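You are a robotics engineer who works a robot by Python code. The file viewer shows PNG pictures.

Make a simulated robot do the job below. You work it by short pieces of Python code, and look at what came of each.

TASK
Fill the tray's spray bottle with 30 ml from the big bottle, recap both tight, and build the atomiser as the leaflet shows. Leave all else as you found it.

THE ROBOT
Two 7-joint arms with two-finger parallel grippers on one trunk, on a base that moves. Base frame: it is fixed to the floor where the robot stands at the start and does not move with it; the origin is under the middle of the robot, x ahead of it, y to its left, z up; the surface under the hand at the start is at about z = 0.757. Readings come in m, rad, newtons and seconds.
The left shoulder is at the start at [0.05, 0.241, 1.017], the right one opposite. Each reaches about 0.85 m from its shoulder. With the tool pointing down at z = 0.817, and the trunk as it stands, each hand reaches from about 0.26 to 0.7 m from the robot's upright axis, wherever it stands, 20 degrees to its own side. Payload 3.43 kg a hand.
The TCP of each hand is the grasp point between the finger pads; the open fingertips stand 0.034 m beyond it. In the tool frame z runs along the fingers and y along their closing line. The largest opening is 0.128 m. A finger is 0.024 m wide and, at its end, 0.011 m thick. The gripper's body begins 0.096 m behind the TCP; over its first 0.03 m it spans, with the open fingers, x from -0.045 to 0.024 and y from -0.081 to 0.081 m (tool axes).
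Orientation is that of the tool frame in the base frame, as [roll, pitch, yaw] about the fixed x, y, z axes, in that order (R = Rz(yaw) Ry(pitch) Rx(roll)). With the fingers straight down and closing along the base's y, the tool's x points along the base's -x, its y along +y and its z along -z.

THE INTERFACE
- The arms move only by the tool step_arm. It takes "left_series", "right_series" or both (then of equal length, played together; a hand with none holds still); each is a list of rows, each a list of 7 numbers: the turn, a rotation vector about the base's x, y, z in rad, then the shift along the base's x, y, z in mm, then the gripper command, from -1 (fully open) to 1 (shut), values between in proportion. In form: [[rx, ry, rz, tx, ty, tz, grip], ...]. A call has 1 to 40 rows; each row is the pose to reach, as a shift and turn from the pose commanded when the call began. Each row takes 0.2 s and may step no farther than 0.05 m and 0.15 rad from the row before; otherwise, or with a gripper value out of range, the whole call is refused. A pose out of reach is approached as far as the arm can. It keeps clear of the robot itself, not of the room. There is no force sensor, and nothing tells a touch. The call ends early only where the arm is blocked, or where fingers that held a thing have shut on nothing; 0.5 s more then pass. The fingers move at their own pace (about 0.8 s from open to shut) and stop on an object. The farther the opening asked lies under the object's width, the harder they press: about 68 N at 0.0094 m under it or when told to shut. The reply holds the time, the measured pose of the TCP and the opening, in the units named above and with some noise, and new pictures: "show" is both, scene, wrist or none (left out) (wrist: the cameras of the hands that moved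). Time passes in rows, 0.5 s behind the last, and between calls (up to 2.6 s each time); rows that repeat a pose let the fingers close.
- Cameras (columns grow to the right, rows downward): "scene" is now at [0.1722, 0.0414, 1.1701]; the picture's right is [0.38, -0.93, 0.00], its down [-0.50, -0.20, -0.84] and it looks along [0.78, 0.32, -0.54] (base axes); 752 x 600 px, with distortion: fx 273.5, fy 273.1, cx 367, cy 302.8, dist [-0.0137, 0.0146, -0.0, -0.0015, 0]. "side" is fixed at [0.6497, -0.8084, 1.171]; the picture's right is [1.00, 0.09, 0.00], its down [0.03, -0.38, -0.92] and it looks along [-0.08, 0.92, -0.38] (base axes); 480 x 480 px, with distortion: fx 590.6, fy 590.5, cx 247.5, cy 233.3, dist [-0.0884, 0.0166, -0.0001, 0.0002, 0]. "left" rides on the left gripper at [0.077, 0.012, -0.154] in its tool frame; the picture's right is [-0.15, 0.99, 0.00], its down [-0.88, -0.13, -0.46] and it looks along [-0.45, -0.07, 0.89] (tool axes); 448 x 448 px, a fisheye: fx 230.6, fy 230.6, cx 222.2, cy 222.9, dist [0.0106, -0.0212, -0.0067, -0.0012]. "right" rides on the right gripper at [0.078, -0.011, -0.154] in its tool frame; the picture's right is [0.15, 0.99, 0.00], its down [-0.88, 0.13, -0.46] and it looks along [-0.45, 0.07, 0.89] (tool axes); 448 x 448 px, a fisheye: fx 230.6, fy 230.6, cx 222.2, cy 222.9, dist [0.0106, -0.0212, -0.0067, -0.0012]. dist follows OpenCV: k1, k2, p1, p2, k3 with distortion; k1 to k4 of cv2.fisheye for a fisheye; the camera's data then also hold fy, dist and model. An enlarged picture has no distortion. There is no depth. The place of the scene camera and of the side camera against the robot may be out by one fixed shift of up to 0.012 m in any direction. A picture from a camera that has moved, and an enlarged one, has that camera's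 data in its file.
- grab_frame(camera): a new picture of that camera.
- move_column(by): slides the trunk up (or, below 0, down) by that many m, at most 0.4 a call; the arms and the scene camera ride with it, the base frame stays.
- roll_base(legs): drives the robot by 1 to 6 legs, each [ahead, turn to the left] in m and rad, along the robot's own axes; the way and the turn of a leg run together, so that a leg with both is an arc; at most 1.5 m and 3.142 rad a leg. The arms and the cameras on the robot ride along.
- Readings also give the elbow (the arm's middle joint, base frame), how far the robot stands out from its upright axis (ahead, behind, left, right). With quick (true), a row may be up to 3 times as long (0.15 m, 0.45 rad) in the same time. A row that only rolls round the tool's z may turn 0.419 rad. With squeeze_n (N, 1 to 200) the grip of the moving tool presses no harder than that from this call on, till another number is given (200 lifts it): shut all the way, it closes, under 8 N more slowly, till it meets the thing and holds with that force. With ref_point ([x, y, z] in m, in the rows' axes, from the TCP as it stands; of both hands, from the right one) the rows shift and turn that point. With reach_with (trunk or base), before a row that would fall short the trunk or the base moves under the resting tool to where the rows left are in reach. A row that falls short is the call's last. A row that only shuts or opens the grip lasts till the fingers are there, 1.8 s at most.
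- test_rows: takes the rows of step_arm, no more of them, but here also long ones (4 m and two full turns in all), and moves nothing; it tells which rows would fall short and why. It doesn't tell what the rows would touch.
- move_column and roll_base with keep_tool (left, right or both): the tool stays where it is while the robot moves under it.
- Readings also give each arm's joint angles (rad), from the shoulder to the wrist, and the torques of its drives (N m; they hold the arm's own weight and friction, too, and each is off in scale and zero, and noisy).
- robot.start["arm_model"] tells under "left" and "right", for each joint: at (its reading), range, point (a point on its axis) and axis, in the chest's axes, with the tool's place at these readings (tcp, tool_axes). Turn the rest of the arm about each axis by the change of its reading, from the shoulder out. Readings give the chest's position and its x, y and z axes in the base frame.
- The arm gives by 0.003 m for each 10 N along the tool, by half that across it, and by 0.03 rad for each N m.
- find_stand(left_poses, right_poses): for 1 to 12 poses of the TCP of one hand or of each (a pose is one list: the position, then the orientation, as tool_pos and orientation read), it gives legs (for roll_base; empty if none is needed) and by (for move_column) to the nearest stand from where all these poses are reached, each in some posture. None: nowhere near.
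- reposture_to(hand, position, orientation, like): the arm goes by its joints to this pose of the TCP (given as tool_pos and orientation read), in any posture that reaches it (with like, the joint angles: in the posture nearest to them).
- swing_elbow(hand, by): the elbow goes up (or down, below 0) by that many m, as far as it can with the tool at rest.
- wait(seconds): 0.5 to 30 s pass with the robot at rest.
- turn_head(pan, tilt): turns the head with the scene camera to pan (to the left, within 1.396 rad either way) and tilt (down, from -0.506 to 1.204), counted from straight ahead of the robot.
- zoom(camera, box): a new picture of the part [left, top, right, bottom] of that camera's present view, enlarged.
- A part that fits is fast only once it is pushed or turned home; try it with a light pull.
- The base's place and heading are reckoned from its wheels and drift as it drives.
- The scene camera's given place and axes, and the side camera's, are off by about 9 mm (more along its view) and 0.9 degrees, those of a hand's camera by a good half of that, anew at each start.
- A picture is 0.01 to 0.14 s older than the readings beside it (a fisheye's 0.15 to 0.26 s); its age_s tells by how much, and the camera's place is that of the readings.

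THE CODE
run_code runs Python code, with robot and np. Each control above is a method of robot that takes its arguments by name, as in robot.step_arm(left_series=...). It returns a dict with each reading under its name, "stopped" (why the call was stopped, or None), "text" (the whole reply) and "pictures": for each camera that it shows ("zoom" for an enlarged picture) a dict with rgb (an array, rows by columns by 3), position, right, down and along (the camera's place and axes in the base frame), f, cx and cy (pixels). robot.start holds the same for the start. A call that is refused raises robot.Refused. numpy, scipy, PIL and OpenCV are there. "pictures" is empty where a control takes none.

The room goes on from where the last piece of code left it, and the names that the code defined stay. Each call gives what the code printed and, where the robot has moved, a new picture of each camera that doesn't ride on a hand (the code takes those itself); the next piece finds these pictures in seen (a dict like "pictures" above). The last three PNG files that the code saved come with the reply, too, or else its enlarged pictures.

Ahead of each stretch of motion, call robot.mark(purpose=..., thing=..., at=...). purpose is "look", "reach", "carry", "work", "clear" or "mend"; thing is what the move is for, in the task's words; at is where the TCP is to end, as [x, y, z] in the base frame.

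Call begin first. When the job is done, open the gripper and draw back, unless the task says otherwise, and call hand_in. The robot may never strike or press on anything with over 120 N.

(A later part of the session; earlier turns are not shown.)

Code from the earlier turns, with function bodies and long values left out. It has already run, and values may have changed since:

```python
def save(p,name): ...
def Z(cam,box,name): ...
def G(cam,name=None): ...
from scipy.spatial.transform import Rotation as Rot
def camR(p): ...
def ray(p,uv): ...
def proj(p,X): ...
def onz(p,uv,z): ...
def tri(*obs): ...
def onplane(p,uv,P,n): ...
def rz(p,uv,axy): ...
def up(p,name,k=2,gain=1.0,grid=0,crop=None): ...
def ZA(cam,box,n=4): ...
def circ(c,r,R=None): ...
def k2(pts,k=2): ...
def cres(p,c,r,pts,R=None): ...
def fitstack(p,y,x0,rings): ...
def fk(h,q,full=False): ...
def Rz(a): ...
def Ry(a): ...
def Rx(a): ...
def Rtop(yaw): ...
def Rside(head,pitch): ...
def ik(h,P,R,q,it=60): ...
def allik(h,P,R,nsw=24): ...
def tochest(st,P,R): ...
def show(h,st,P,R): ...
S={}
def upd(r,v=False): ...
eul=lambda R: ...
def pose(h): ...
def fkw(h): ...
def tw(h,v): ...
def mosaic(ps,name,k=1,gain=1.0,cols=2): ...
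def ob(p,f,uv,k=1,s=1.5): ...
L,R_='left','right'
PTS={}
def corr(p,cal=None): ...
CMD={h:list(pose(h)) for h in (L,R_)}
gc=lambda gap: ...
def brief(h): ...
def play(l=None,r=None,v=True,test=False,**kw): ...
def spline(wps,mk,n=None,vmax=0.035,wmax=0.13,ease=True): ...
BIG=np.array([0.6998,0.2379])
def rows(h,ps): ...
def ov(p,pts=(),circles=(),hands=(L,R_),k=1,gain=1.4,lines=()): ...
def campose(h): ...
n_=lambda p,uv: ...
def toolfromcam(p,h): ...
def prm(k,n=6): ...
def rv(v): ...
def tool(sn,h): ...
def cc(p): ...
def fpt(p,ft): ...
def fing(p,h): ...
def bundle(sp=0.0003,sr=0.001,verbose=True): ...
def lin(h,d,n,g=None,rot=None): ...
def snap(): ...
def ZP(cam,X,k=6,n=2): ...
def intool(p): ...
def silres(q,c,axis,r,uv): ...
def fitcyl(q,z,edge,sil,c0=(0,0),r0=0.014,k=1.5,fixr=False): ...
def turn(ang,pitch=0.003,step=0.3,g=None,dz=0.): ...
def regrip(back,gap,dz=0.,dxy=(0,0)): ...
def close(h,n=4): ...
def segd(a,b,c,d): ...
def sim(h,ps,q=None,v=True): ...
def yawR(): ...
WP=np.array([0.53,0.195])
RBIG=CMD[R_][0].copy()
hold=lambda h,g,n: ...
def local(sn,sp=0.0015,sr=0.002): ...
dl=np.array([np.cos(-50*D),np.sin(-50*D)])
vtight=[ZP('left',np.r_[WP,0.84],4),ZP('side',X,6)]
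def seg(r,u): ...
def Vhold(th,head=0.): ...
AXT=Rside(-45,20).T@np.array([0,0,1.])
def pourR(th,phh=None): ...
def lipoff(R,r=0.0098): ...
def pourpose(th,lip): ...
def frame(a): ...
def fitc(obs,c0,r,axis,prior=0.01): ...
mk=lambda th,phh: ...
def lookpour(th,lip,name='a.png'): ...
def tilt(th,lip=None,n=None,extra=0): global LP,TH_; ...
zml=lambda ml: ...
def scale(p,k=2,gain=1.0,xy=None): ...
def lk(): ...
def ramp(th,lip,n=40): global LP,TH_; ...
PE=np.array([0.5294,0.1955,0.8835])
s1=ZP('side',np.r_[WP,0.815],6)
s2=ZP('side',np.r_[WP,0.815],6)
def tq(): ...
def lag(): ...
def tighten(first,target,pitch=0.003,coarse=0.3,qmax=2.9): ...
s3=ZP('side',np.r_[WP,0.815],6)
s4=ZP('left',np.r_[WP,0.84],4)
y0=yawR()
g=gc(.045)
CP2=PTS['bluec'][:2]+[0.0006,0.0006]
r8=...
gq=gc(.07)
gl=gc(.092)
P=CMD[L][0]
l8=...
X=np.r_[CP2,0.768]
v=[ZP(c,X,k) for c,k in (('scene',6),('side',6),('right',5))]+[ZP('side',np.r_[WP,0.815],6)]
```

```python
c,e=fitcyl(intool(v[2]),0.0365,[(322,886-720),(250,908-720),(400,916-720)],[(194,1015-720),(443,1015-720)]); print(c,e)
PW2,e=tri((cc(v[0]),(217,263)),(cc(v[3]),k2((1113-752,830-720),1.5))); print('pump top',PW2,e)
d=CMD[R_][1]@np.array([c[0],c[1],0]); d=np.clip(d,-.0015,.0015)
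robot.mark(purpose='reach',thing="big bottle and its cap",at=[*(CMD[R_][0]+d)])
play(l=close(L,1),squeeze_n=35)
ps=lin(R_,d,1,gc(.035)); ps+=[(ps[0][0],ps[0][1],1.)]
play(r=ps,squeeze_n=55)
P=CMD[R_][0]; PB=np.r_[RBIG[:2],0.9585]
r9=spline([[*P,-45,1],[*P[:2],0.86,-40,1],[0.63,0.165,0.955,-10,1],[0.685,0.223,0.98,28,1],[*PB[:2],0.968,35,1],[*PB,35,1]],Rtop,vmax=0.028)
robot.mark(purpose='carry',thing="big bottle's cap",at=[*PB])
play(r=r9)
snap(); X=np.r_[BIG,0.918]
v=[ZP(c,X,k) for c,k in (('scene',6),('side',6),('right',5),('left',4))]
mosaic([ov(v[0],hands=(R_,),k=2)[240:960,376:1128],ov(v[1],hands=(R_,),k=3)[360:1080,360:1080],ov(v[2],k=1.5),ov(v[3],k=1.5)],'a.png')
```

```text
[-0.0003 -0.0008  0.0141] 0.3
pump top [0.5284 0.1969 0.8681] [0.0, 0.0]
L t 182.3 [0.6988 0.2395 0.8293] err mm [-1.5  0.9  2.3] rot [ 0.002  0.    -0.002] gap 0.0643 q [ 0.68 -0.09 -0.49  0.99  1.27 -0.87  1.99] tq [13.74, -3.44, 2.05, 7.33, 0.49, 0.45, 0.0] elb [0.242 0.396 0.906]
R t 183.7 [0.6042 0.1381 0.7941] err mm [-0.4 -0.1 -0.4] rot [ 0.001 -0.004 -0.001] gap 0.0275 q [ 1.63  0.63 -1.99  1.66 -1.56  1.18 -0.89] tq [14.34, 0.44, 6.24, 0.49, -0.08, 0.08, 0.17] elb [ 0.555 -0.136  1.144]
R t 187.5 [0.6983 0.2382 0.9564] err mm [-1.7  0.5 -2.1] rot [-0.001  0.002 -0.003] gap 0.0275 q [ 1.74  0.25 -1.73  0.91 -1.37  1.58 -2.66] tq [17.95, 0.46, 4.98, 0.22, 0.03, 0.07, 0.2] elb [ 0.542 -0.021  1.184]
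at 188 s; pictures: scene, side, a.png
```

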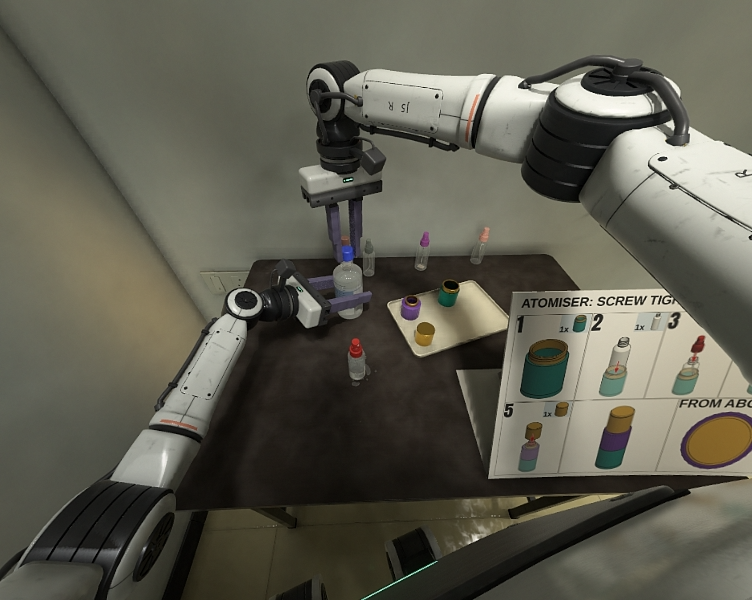

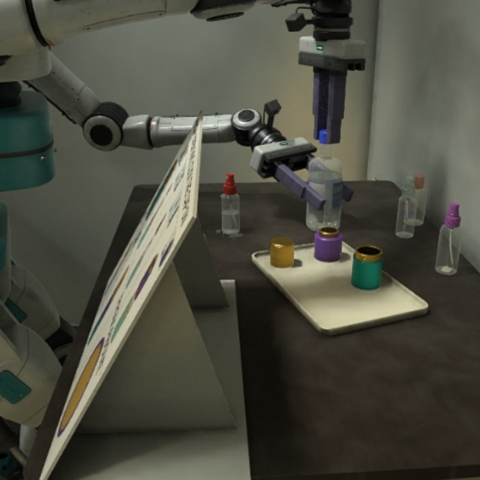

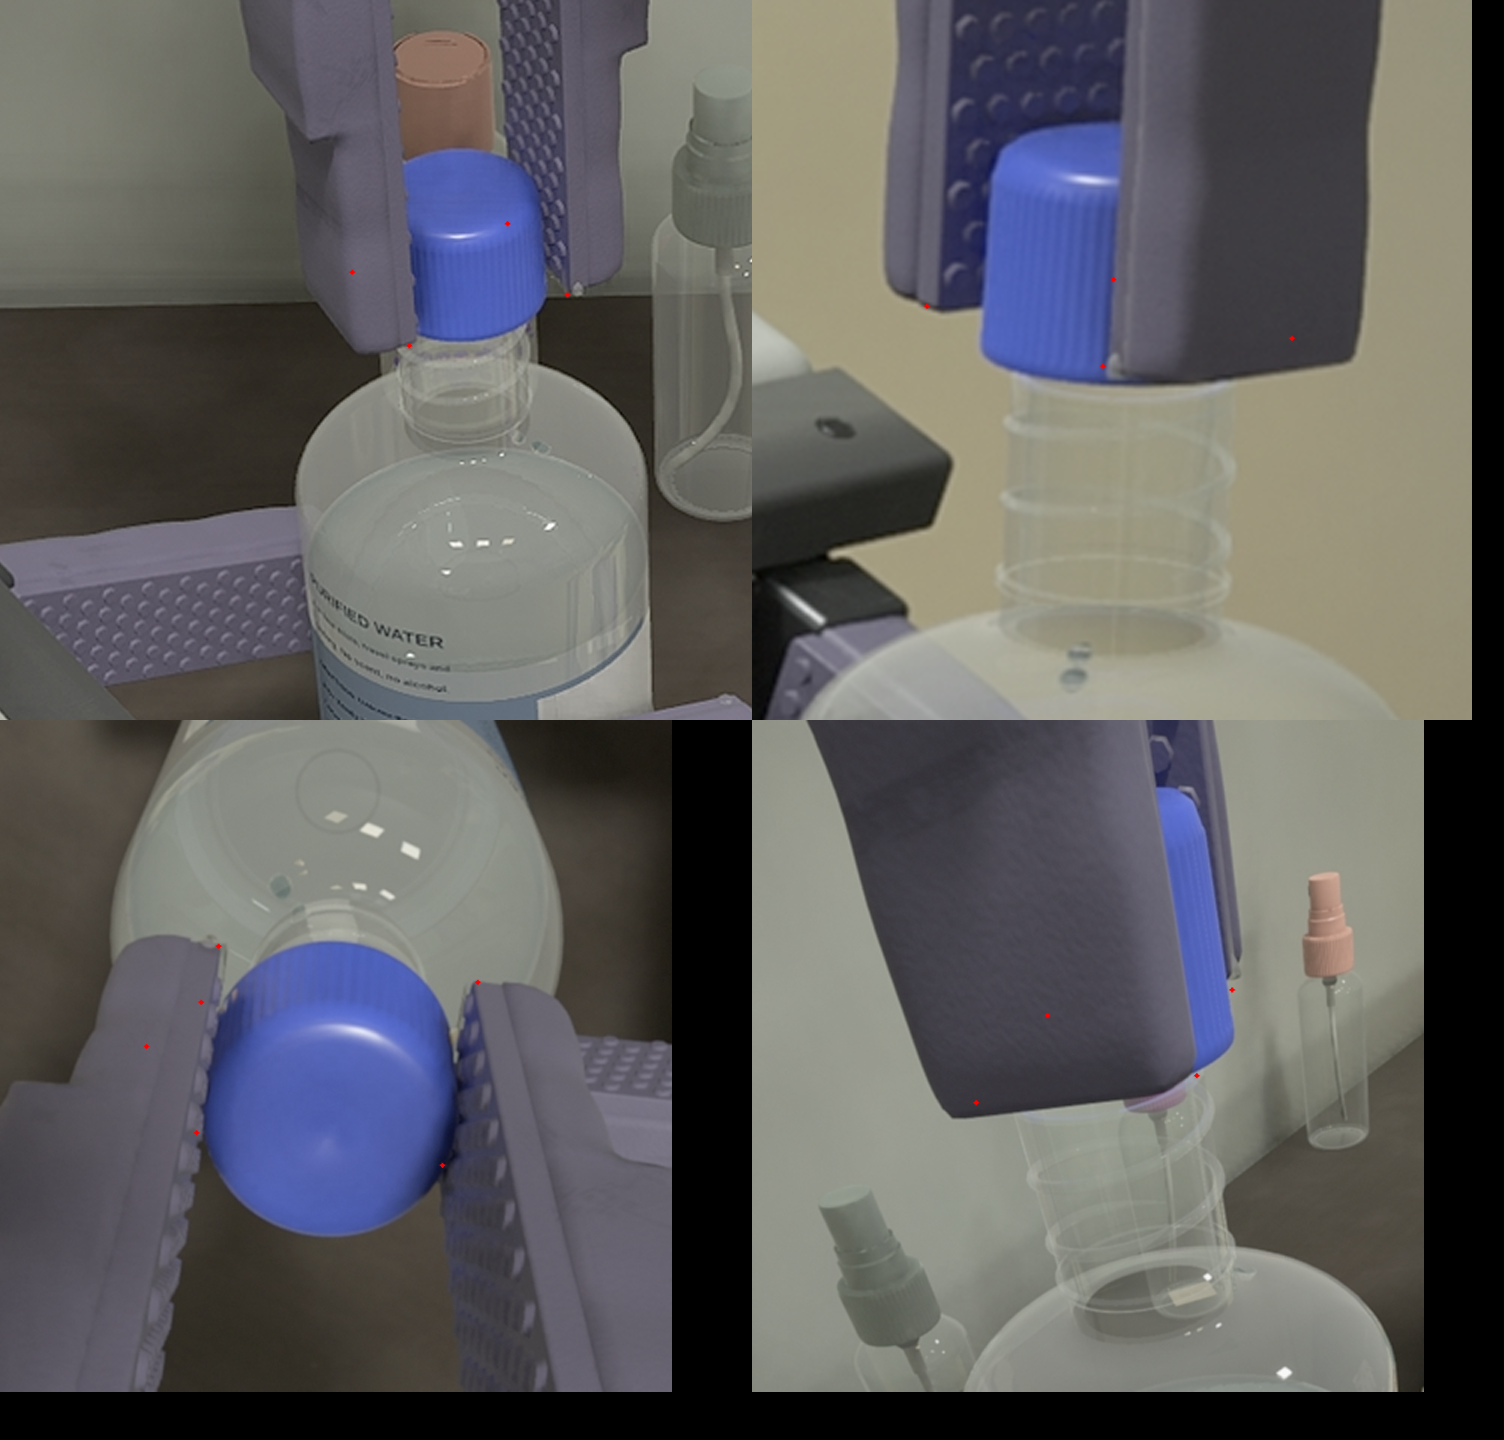

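```python
robot.mark(purpose='work',thing="big bottle's cap",at=[*BIG,0.938])
play(r=lin(R_,[0.0003,0,-0.0165],5))
snap(); s1=ZP('side',X,6)
play(r=turn(-5.45,pitch=0.0032))
snap(); s2=ZP('side',X,6)
mosaic([ov(p,[PTS['blue']],[([*BIG,0.9013],.014)],hands=(),k=3)[360:1080,400:1040] for p in (s1,s2)],'a.png')
```

```text
R t 189.2 [0.7    0.2389 0.9432] err mm [-0.3  1.2  1.2] rot [-0.     0.005 -0.003] gap 0.0275 q [ 1.72  0.25 -1.73  0.9  -1.38  1.56 -2.66] tq [15.64, -0.13, 4.63, -0.16, -0.4, -0.51, 0.17] elb [ 0.542 -0.019  1.178]
R t 194.0 [0.7004 0.2362 0.9411] err mm [ 0.1 -1.5  1.9] rot [-0.002 -0.001  0.001] gap 0.0275 q [ 1.88  0.19 -2.13  0.92 -1.02  1.39  2.73] tq [16.46, -0.74, 3.16, -1.31, 0.15, -0.2, 0.24] elb [ 0.535 -0.006  1.22 ]
at 195 s; pictures: scene, side, a.png
```

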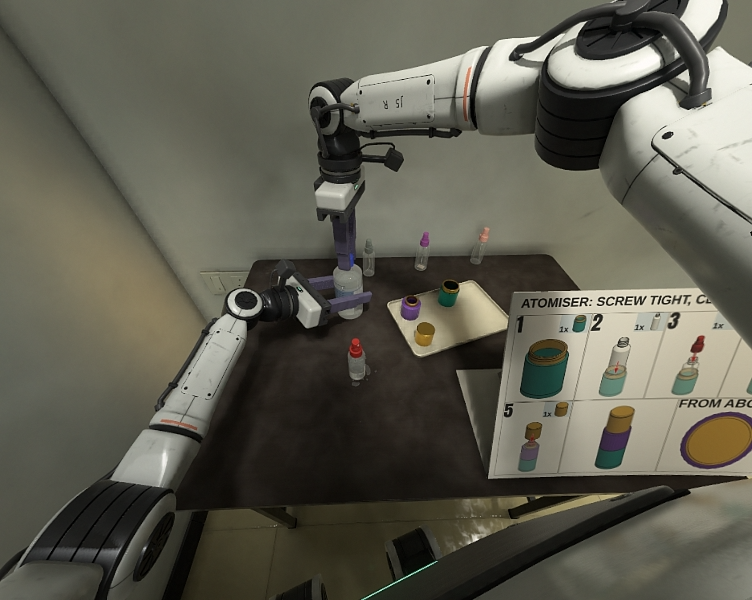

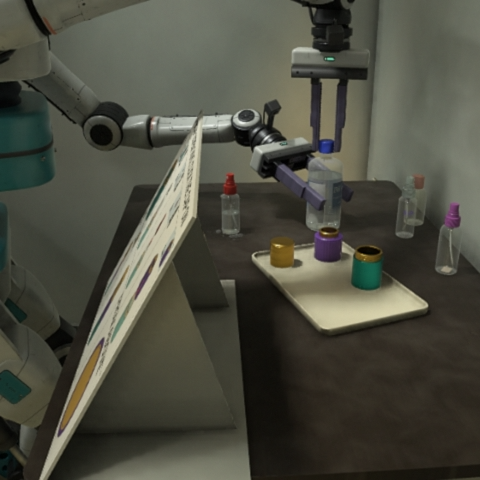

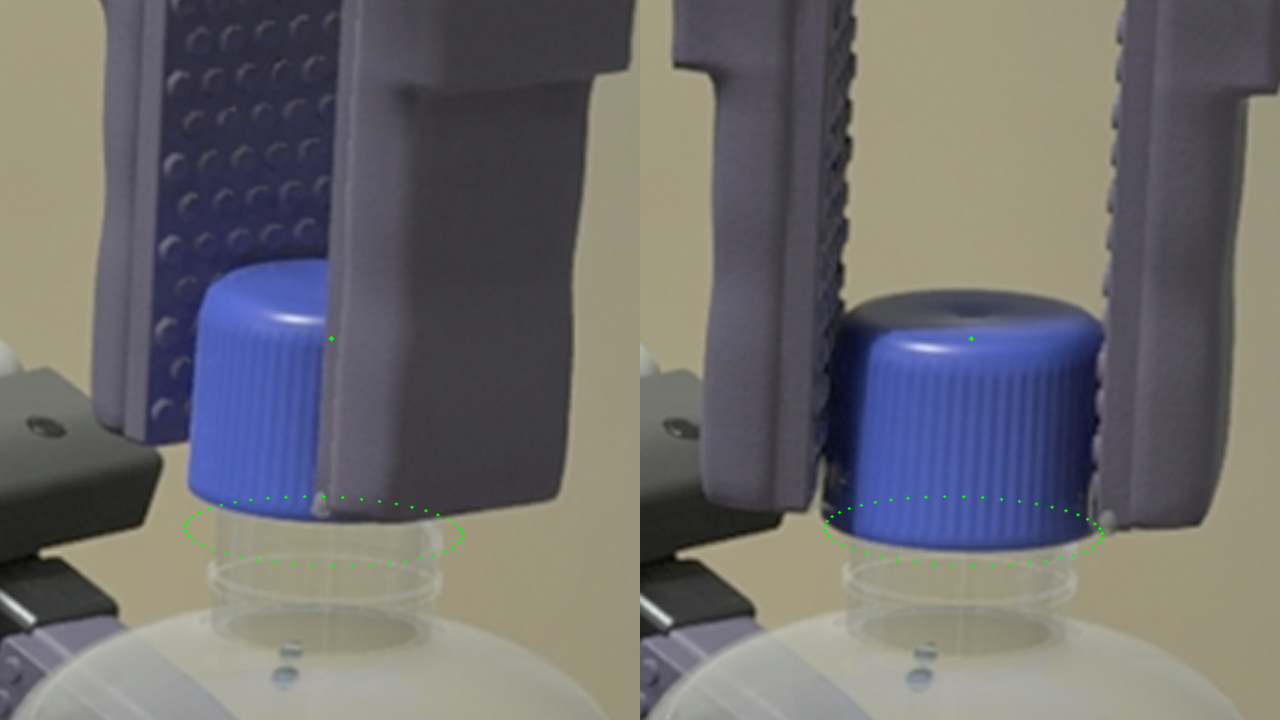

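```python
play(r=regrip(4.8,0.042,dz=0.0018))
play(r=close(R_,1))
tighten(3.8,0.72,pitch=0.0032,coarse=0.25)
snap(); s3=ZP('side',X,6)
mosaic([ov(p,[PTS['blue']],[([*BIG,0.9013],.014)],hands=(),k=3)[360:1080,400:1040] for p in (s2,s3)],'a.png')
```

```text
R t 198.1 [0.6993 0.2376 0.9413] err mm [-1.  -0.1  0.3] rot [0.006 0.001 0.002] gap 0.0422 q [ 1.73  0.26 -1.77  0.91 -1.35  1.54 -2.02] tq [17.42, -0.23, 4.64, -0.8, -0.15, 0.07, 0.18] elb [ 0.544 -0.023  1.181]
R t 199.2 [0.6993 0.2378 0.9413] err mm [-1.   0.1  0.3] rot [0.005 0.003 0.002] gap 0.0274 q [ 1.73  0.25 -1.77  0.91 -1.35  1.53 -2.02] tq [17.58, -0.32, 4.83, -1.04, -0.12, 0.32, 0.14] elb [ 0.544 -0.023  1.181]
turned 3.8 torque 0.48 lag 0.015 z 0.9388 q7 1.74
turned 3.87 torque 0.56 lag 0.024 z 0.9388 q7 1.796
turned 3.94 torque 0.69 lag 0.022 z 0.9388 q7 1.866
turned 4.01 torque 0.72 lag 0.024 z 0.9387 q7 1.936
at 205 s; pictures: scene, side, a.png
```

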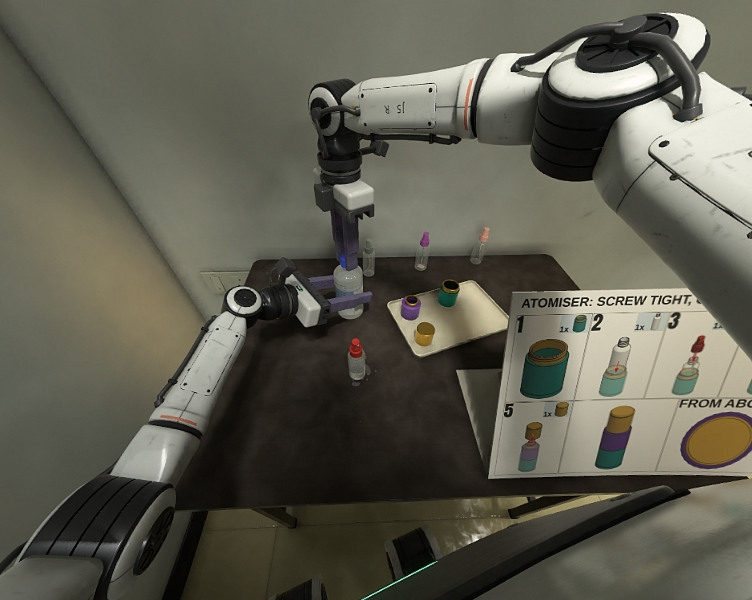

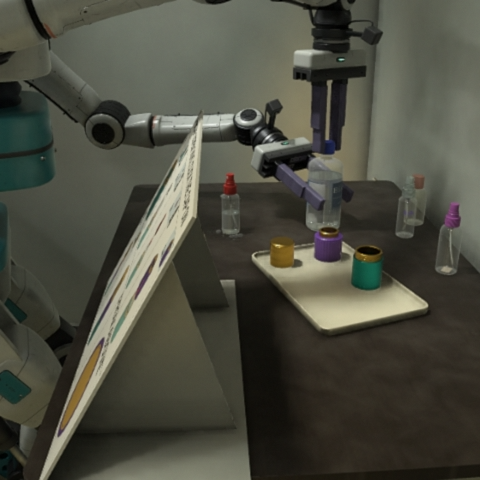

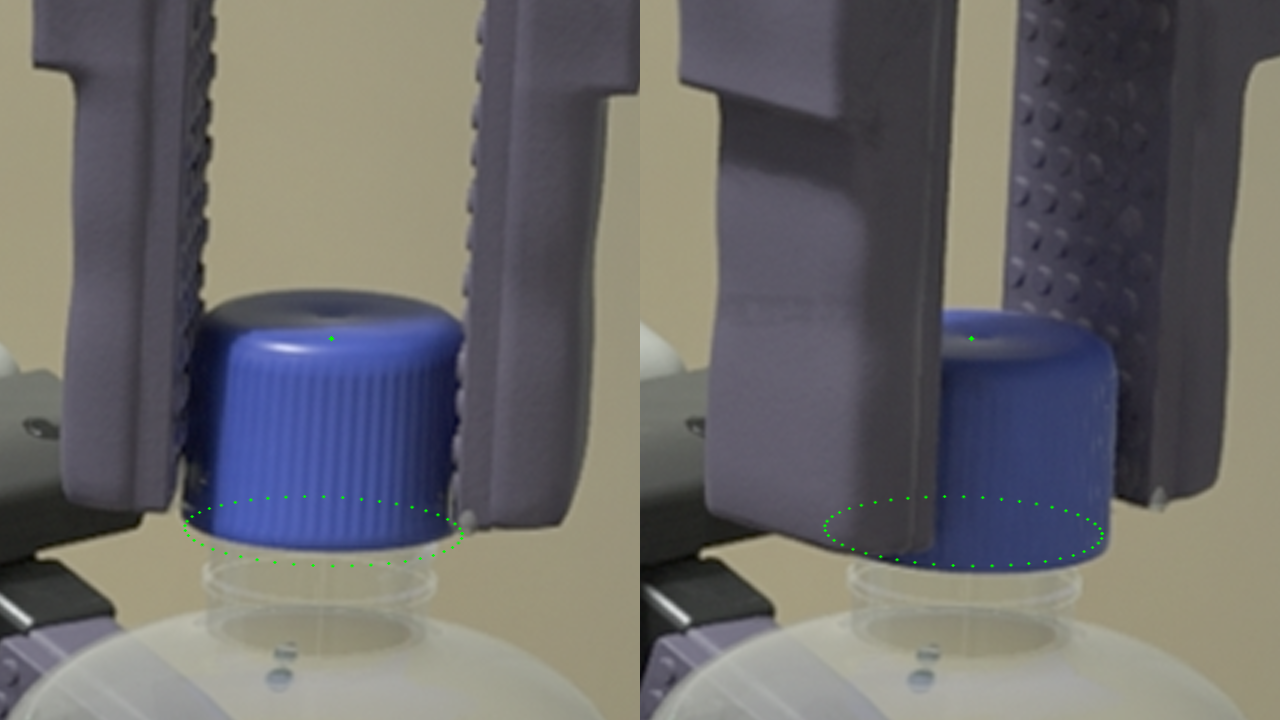

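```python
play(r=turn(-0.08,pitch=0.0032)); print(tq(),lag()); brief(L)
```

```text
R t 205.4 [0.6996 0.2382 0.9386] err mm [-0.7  0.5 -0.3] rot [-0.003 -0.     0.028] gap 0.0274 q [ 1.84  0.21 -2.04  0.92 -1.12  1.43  2.02] tq [17.85, 2.14, 3.57, -3.53, -0.66, 0.13, 1.12] elb [ 0.534 -0.009  1.209]
0.9300000000000002 0.027539692752751307
L t 205.4 [0.6981 0.2375 0.8289] err mm [-2.2 -1.1  1.9] rot [ 0.001  0.004 -0.032] gap 0.0642 q [ 0.7  -0.1  -0.48  0.95  1.3  -0.9   1.95] tq [14.49, -3.06, 3.06, 6.42, 0.66, 0.87, 0.17] elb [0.25  0.393 0.913]
at 205 s; pictures: scene, side
```

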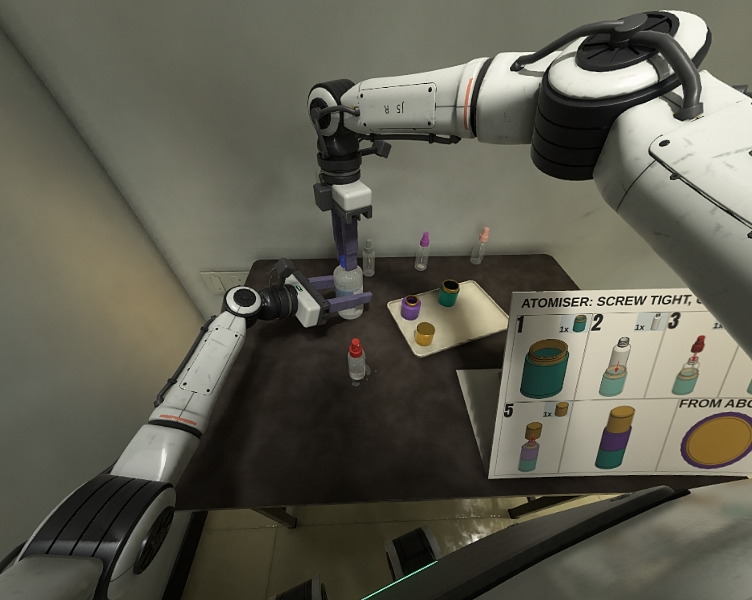

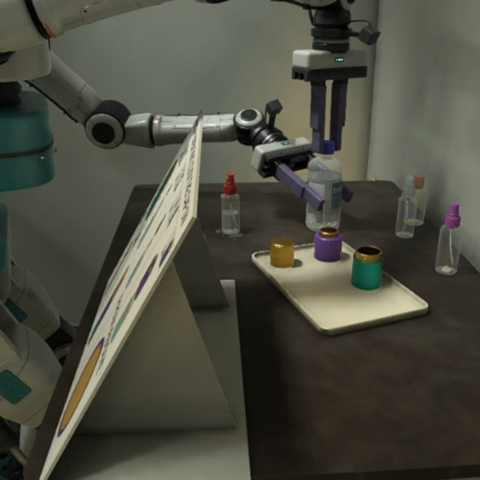

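```python
W2=np.array([0.575,0.285]); TE=PTS['teal'][:2]+[0.001,0]
y0=yawR(); g=gc(.05); g2=gc(.064); P=CMD[R_][0]
r10=hold(R_,g,3)+spline([[*P,y0,g],[*P[:2],0.972,y0,g],[0.72,0.16,0.972,-220,g2],[TE[0]-0.003,TE[1]+0.012,0.895,-202,g2],[*TE,0.86,-200,g2],[*TE,0.82,-200,g2]],Rtop)
gq=gc(.075); gl=gc(.092); P=CMD[L][0]
LT=np.r_[W2-0.017*dl+[0.0008,0.0008],0.7862]
l10=hold(L,1.,3)+hold(L,gl,4)+spline([[*P,-45,20,gl],[0.635,0.305,0.825,-45,20,gl],[0.57,0.355,0.81,-48,20,gq],[*(LT[:2]-0.06*dl),0.797,-50,20,gq]],Rside,n=len(r10)-7)
sim(R_,r10); sim(L,l10); play(l10,r10,test=True)
robot.mark(purpose='reach',thing="atomiser's base",at=[*TE,0.82])
play(l10,r10)
snap(); X=np.r_[TE,0.80]
v=[ZP(c,X,k) for c,k in (('scene',6),('side',6),('right',3.5))]+[ZP('side',[*BIG,0.89],6)]
C=[(PTS['teal'],.0169)]
mosaic([ov(v[0],[],C),ov(v[1],[],C,k=1.5),ov(v[2],[],C,k=1.5),ov(v[3],[PTS['blue']],k=1.5)],'a.png')
```

```text
sim [ 1.71  0.79 -2.11  1.18 -1.3   1.21  1.12] elbow [ 0.543 -0.184  1.158] leaflet clearance 0.067 err 0.0001
sim [ 0.28  0.32 -0.33  1.54  1.49 -1.11  1.91] elbow [0.088 0.464 0.857] leaflet clearance 0.367 err 0.0
every row is in reach
L t 209.8 [0.5258 0.3461 0.7972] err mm [-0.5  1.3  0.2] rot [-0.004 -0.002 -0.002] gap 0.0743 q [ 0.28  0.33 -0.33  1.54  1.51 -1.11  1.91] tq [10.31, 0.91, 3.1, 6.13, 0.75, 0.36, 0.0] elb [0.087 0.466 0.858]
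R t 209.8 [ 0.7597 -0.0016  0.8192] err mm [ 0.1  0.1 -0.8] rot [-0.002 -0.    -0.003] gap 0.0633 q [ 1.7   0.78 -2.11  1.19 -1.31  1.21  1.13] tq [15.51, -1.09, 4.86, -0.66, -0.06, 0.04, 0.11] elb [ 0.546 -0.18   1.157]
at 210 s; pictures: scene, side, a.png
```

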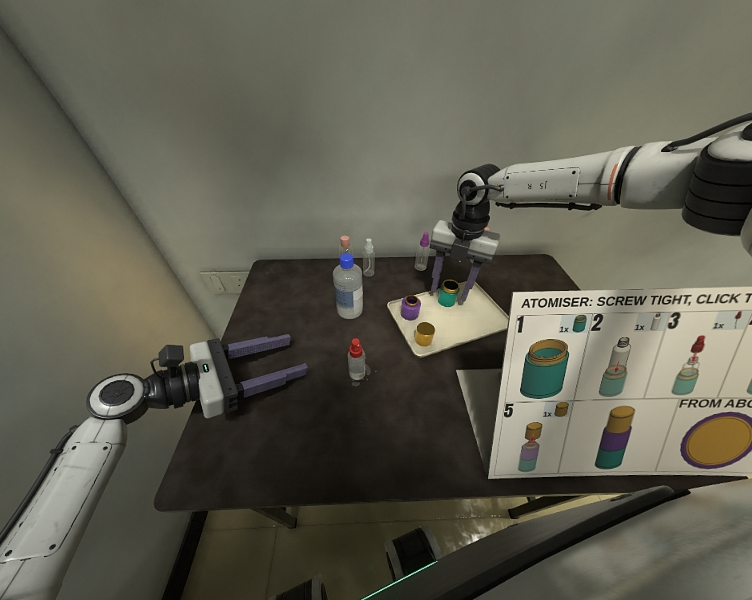

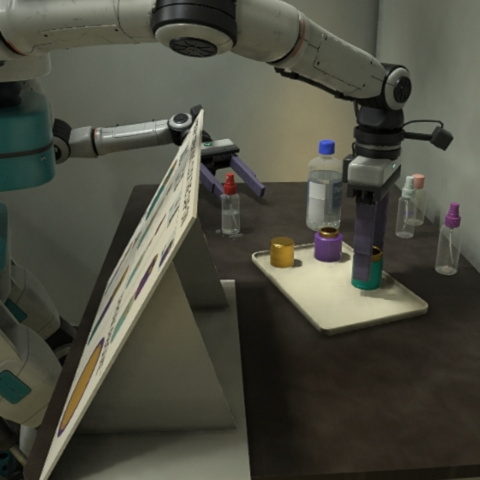

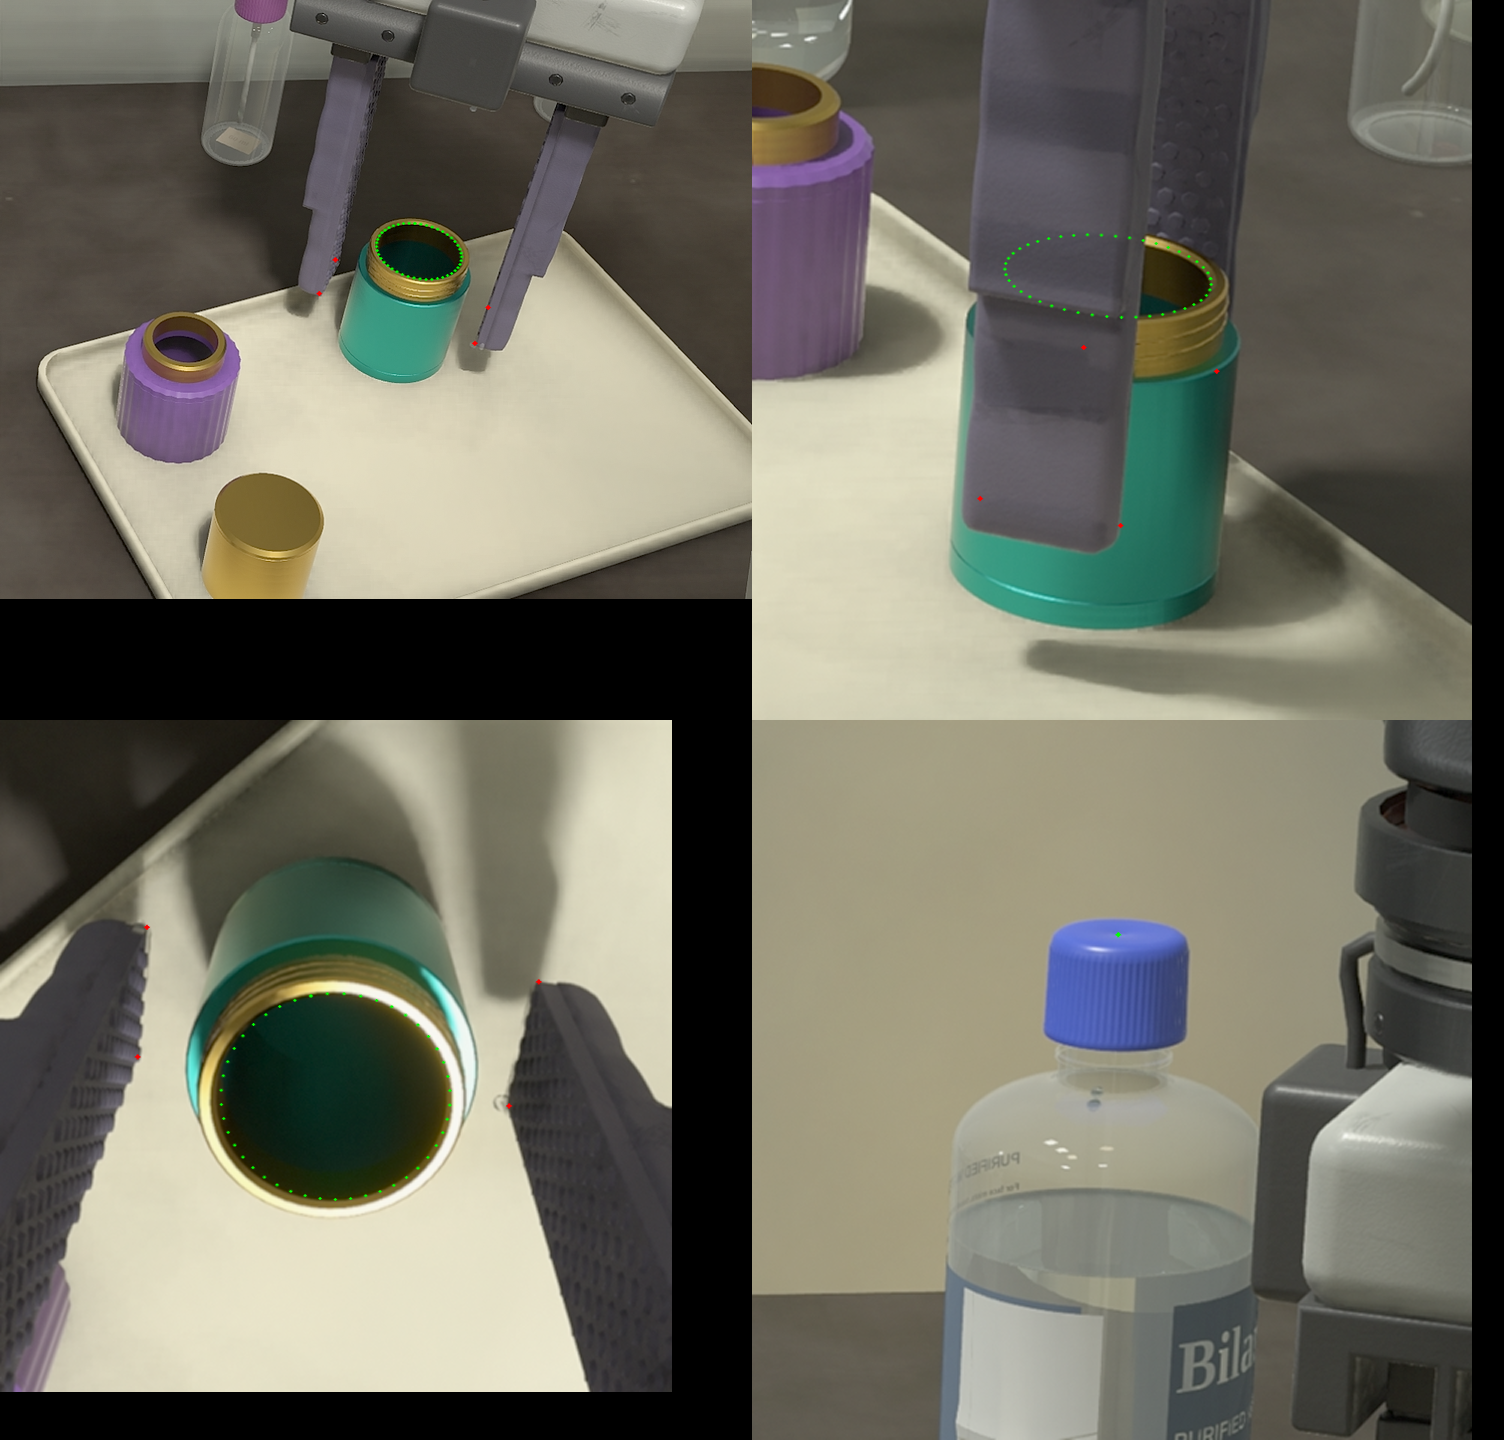

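```python
ps=lin(R_,[-0.0003,0,0],1,gc(.052)); ps+=[(ps[0][0],ps[0][1],1.)]
play(r=ps,squeeze_n=30)
P=CMD[R_][0]; RTE=P.copy(); ZT=P[2]-0.0040
r11=spline([[*P,-200,1],[*P[:2],0.885,-198,1],[0.68,0.07,0.945,-185,1],[0.595,0.19,0.95,-162,1],[W2[0],W2[1]-0.005,0.895,-150,1],[*W2,ZT+0.006,-150,1]],Rtop,vmax=0.032)+[(np.array([*W2,ZT]),Rtop(-150),1.)]
sim(R_,r11)
robot.mark(purpose='carry',thing="atomiser's base",at=[*W2,ZT])
play(r=r11)
snap(); X=np.r_[W2,0.79]
v=[ZP(c,X,k) for c,k in (('side',6),('left',2.5))]
C=[([*W2,0.7565],.0225)]
mosaic([ov(v[0],[],C,k=1.5),ov(v[1],[],C,k=1.5)],'a.png')
```

```text
R t 211.5 [ 0.7597 -0.0016  0.8194] err mm [ 0.4  0.1 -0.6] rot [-0.002 -0.    -0.003] gap 0.0438 q [ 1.7   0.78 -2.11  1.19 -1.31  1.21  1.13] tq [15.01, -0.78, 5.59, -0.57, -0.06, 0.11, 0.15] elb [ 0.546 -0.18   1.157]
sim [ 1.66  0.17 -2.    1.29 -1.36  1.2   0.99] elbow [0.539 0.005 1.156] leaflet clearance 0.064 err 0.0
R t 216.0 [0.5754 0.2839 0.8154] err mm [ 0.4 -1.1 -0.6] rot [-0.001 -0.003  0.003] gap 0.0436 q [ 1.66  0.17 -2.01  1.3  -1.36  1.2   0.99] tq [17.32, -0.01, 5.85, -0.5, -0.16, 0.03, 0.24] elb [0.541 0.006 1.158]
at 216 s; pictures: scene, side, a.png
```

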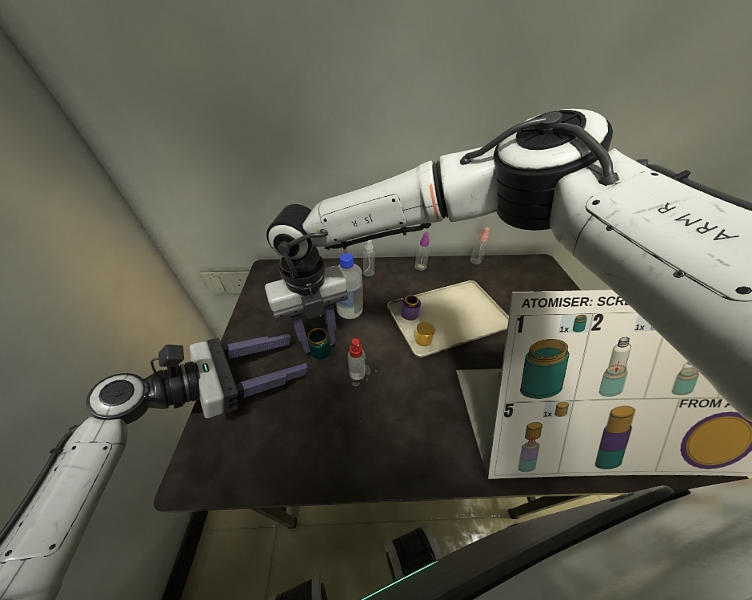

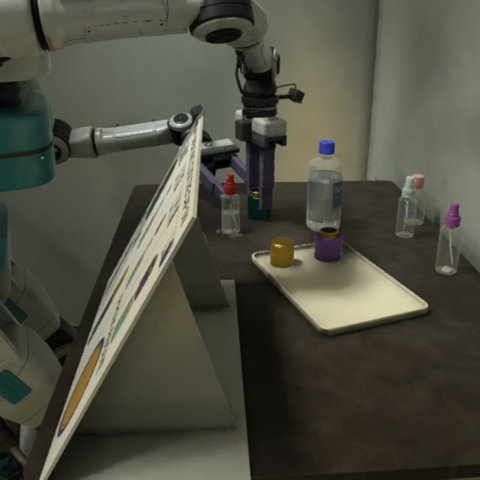

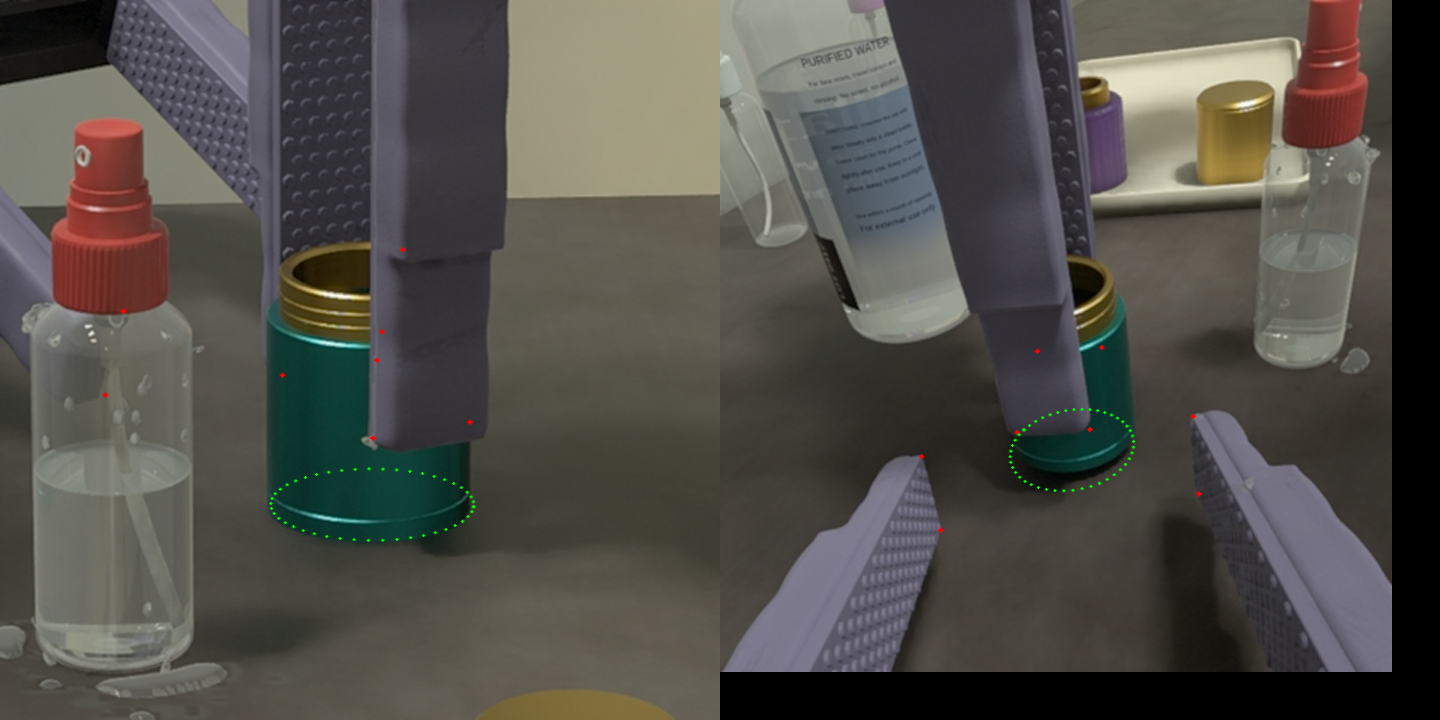

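```python
P=CMD[R_][0]+[0,0,-0.0009]; g=gc(.062); g2=gc(.04); SW=PW2[:2]+[0.0005,-0.0003]
r12=[(P,CMD[R_][1],1.)]+[(P,CMD[R_][1],g)]*3+spline([[*P,-150,g],[*P[:2],0.875,-148,g],[0.555,0.25,0.922,-135,g],[*SW,0.912,-120,g2],[*SW,0.8685,-120,g2]],Rtop,vmax=0.028)
LT=LT+[-0.0006,-0.0008,0]
l12=spline([[*CMD[L][0],-50,20,gq],[*LT,-50,20,gc(.064)]],Rside,n=6); l12=hold(L,gq,len(r12)-6)+l12
sim(R_,r12)
robot.mark(purpose='reach',thing="spray bottle",at=[*SW,0.8685])
play(l12,r12)
snap(); X=np.r_[W2,0.80]
v=[ZP('scene',[0.55,0.24,0.81],6),ZP('side',[0.555,0.24,0.81],6),ZP('right',tw(R_,[0,0,0.025]),5),ZP('left',X,2.5)]
mosaic([ov(v[0]),ov(v[1],k=1.5),ov(v[2],k=1.5),ov(v[3],k=1.5)],'a.png')
```

```text
sim [ 1.82  0.47 -1.97  1.81 -1.42  1.24  0.67] elbow [ 0.55  -0.088  1.198] leaflet clearance 0.064 err 0.0
L t 219.9 [0.5623 0.2965 0.7863] err mm [-2.  -1.5  0.1] rot [ 0.002 -0.002 -0.002] gap 0.0651 q [ 0.34  0.21 -0.42  1.44  1.41 -1.04  1.92] tq [10.17, -0.04, 2.84, 6.93, 0.66, 0.45, 0.02] elb [0.121 0.438 0.855]
R t 219.9 [0.5272 0.1971 0.8673] err mm [-1.7  0.5 -1.2] rot [-0.001 -0.001  0.003] gap 0.0416 q [ 1.82  0.47 -1.98  1.81 -1.42  1.24  0.67] tq [14.87, 0.46, 5.87, 0.33, -0.16, -0.02, 0.24] elb [ 0.55  -0.089  1.2  ]
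at 220 s; pictures: scene, side, a.png
```

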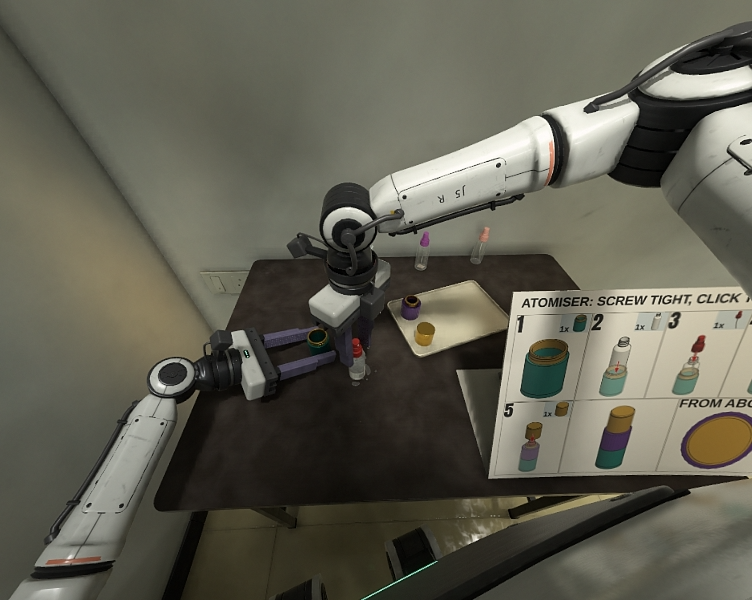

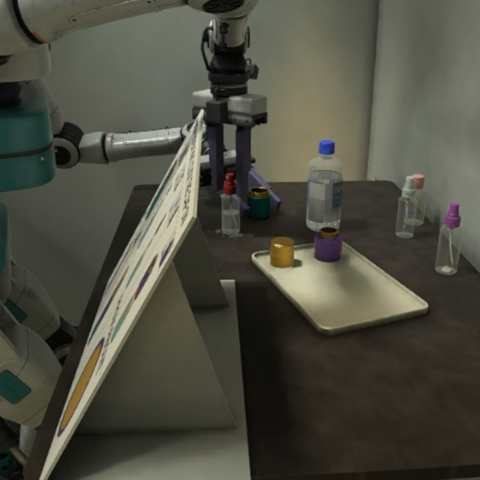

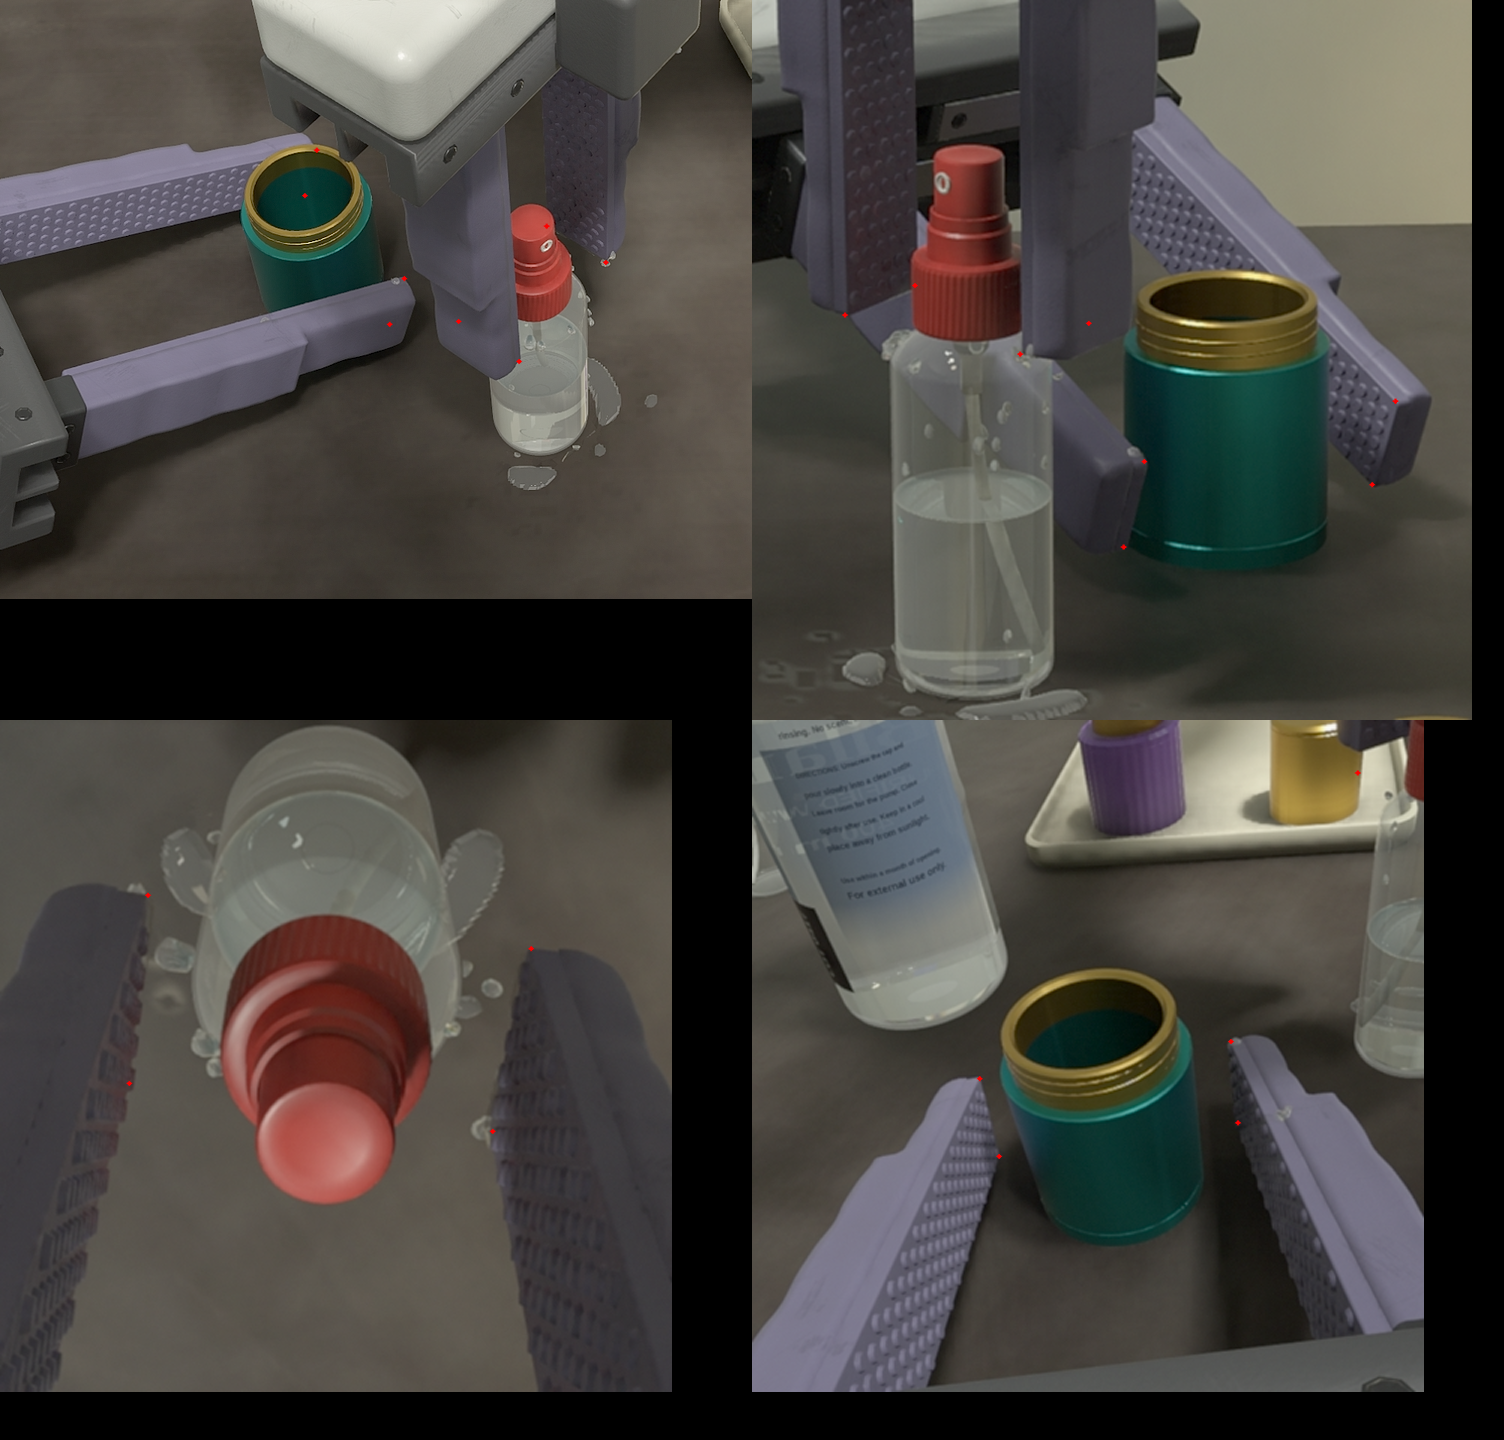

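```python
TB,e=tri((cc(v[0]),(303,190)),(cc(v[1]),k2((1227-752,298),1.5))); print('base rim',TB,e)
Tt,e=fitc([(intool(v[3]),k2([(1015-752,1033-720),(1162-752,1012-720),(1100-752,978-720),(1075-752,1068-720)],1.5))],CMD[L][1].T@(TB-CMD[L][0]),.0169,AXT,.001); print('in left tool',Tt,e)
c,e=fitcyl(intool(v[2]),0.034,[(327,914-720),(270,932-720),(390,938-720)],[(225,1020-720),(428,1020-720)],r0=.0115); print(c,e)
robot.mark(purpose='reach',thing="atomiser's base",at=[*CMD[L][0]])
ps=lin(L,CMD[L][1]@np.array([0,np.clip(Tt[1],-.003,.003),0]),1,gc(.052)); ps+=[(ps[0][0],ps[0][1],1.)]
play(l=ps,squeeze_n=55)
d=np.clip(CMD[R_][1]@np.array([c[0],c[1],0]),-.0015,.0015)
ps=lin(R_,d,1,gc(.03)); ps+=[(ps[0][0],ps[0][1],1.)]
play(r=ps,squeeze_n=40)
P=CMD[R_][0]; Z0=P[2]; PH=np.r_[TB[:2]+[0.0003,0.0006],Z0+0.0545+0.005]
r13=spline([[*P,-120,1],[P[0]+.002,P[1]+.004,Z0+0.05,-115,1],[0.556,0.25,Z0+0.078,-100,1],[*PH[:2],Z0+0.07,-90,1],[*PH,-90,1]],Rtop,vmax=0.018)
robot.mark(purpose='carry',thing="spray bottle",at=[*PH[:2],Z0+0.003])
play(r=r13)
snap(); X=TB+[0,0,0.01]
v=[ZP('scene',X,6),ZP('side',X+[0,0,0.02],6),ZP('right',tw(R_,[0,0,0.06]),5),ZP('left',X,3.5)]
mosaic([ov(v[0],hands=(),k=2)[240:960,376:1128],ov(v[1],k=1.5),ov(v[2],k=1.5),ov(v[3],k=1.5)],'a.png')
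```

```text
base rim [0.5738 0.2839 0.8109] [0.0, 0.0]
in left tool [ 0.0299 -0.0002  0.0084] 1.15
[ 0.0009 -0.0001  0.0115] 0.41
L t 221.1 [0.5621 0.2969 0.7859] err mm [-2.3 -1.3 -0.3] rot [ 0.002 -0.002 -0.002] gap 0.0437 q [ 0.34  0.21 -0.42  1.44  1.41 -1.04  1.92] tq [10.39, -0.62, 2.67, 6.55, 0.73, 0.36, -0.02] elb [0.121 0.438 0.855]
R t 222.5 [0.5286 0.1981 0.8681] err mm [-0.7  0.7 -0.4] rot [ 0.001 -0.002  0.003] gap 0.0223 q [ 1.82  0.46 -1.98  1.8  -1.42  1.24  0.67] tq [14.35, 0.07, 5.72, -0.58, -0.11, 0.18, 0.18] elb [ 0.549 -0.085  1.2  ]
R t 225.3 [0.5746 0.2859 0.9278] err mm [ 0.5  1.4 -0.2] rot [ 0.003 -0.005 -0.002] gap 0.0222 q [ 1.8   0.22 -1.84  1.34 -1.3   1.41 -0.05] tq [15.85, 0.89, 5.93, -0.68, -0.1, -0.08, 0.27] elb [ 0.535 -0.012  1.204]
at 225 s; pictures: scene, side, a.png
```

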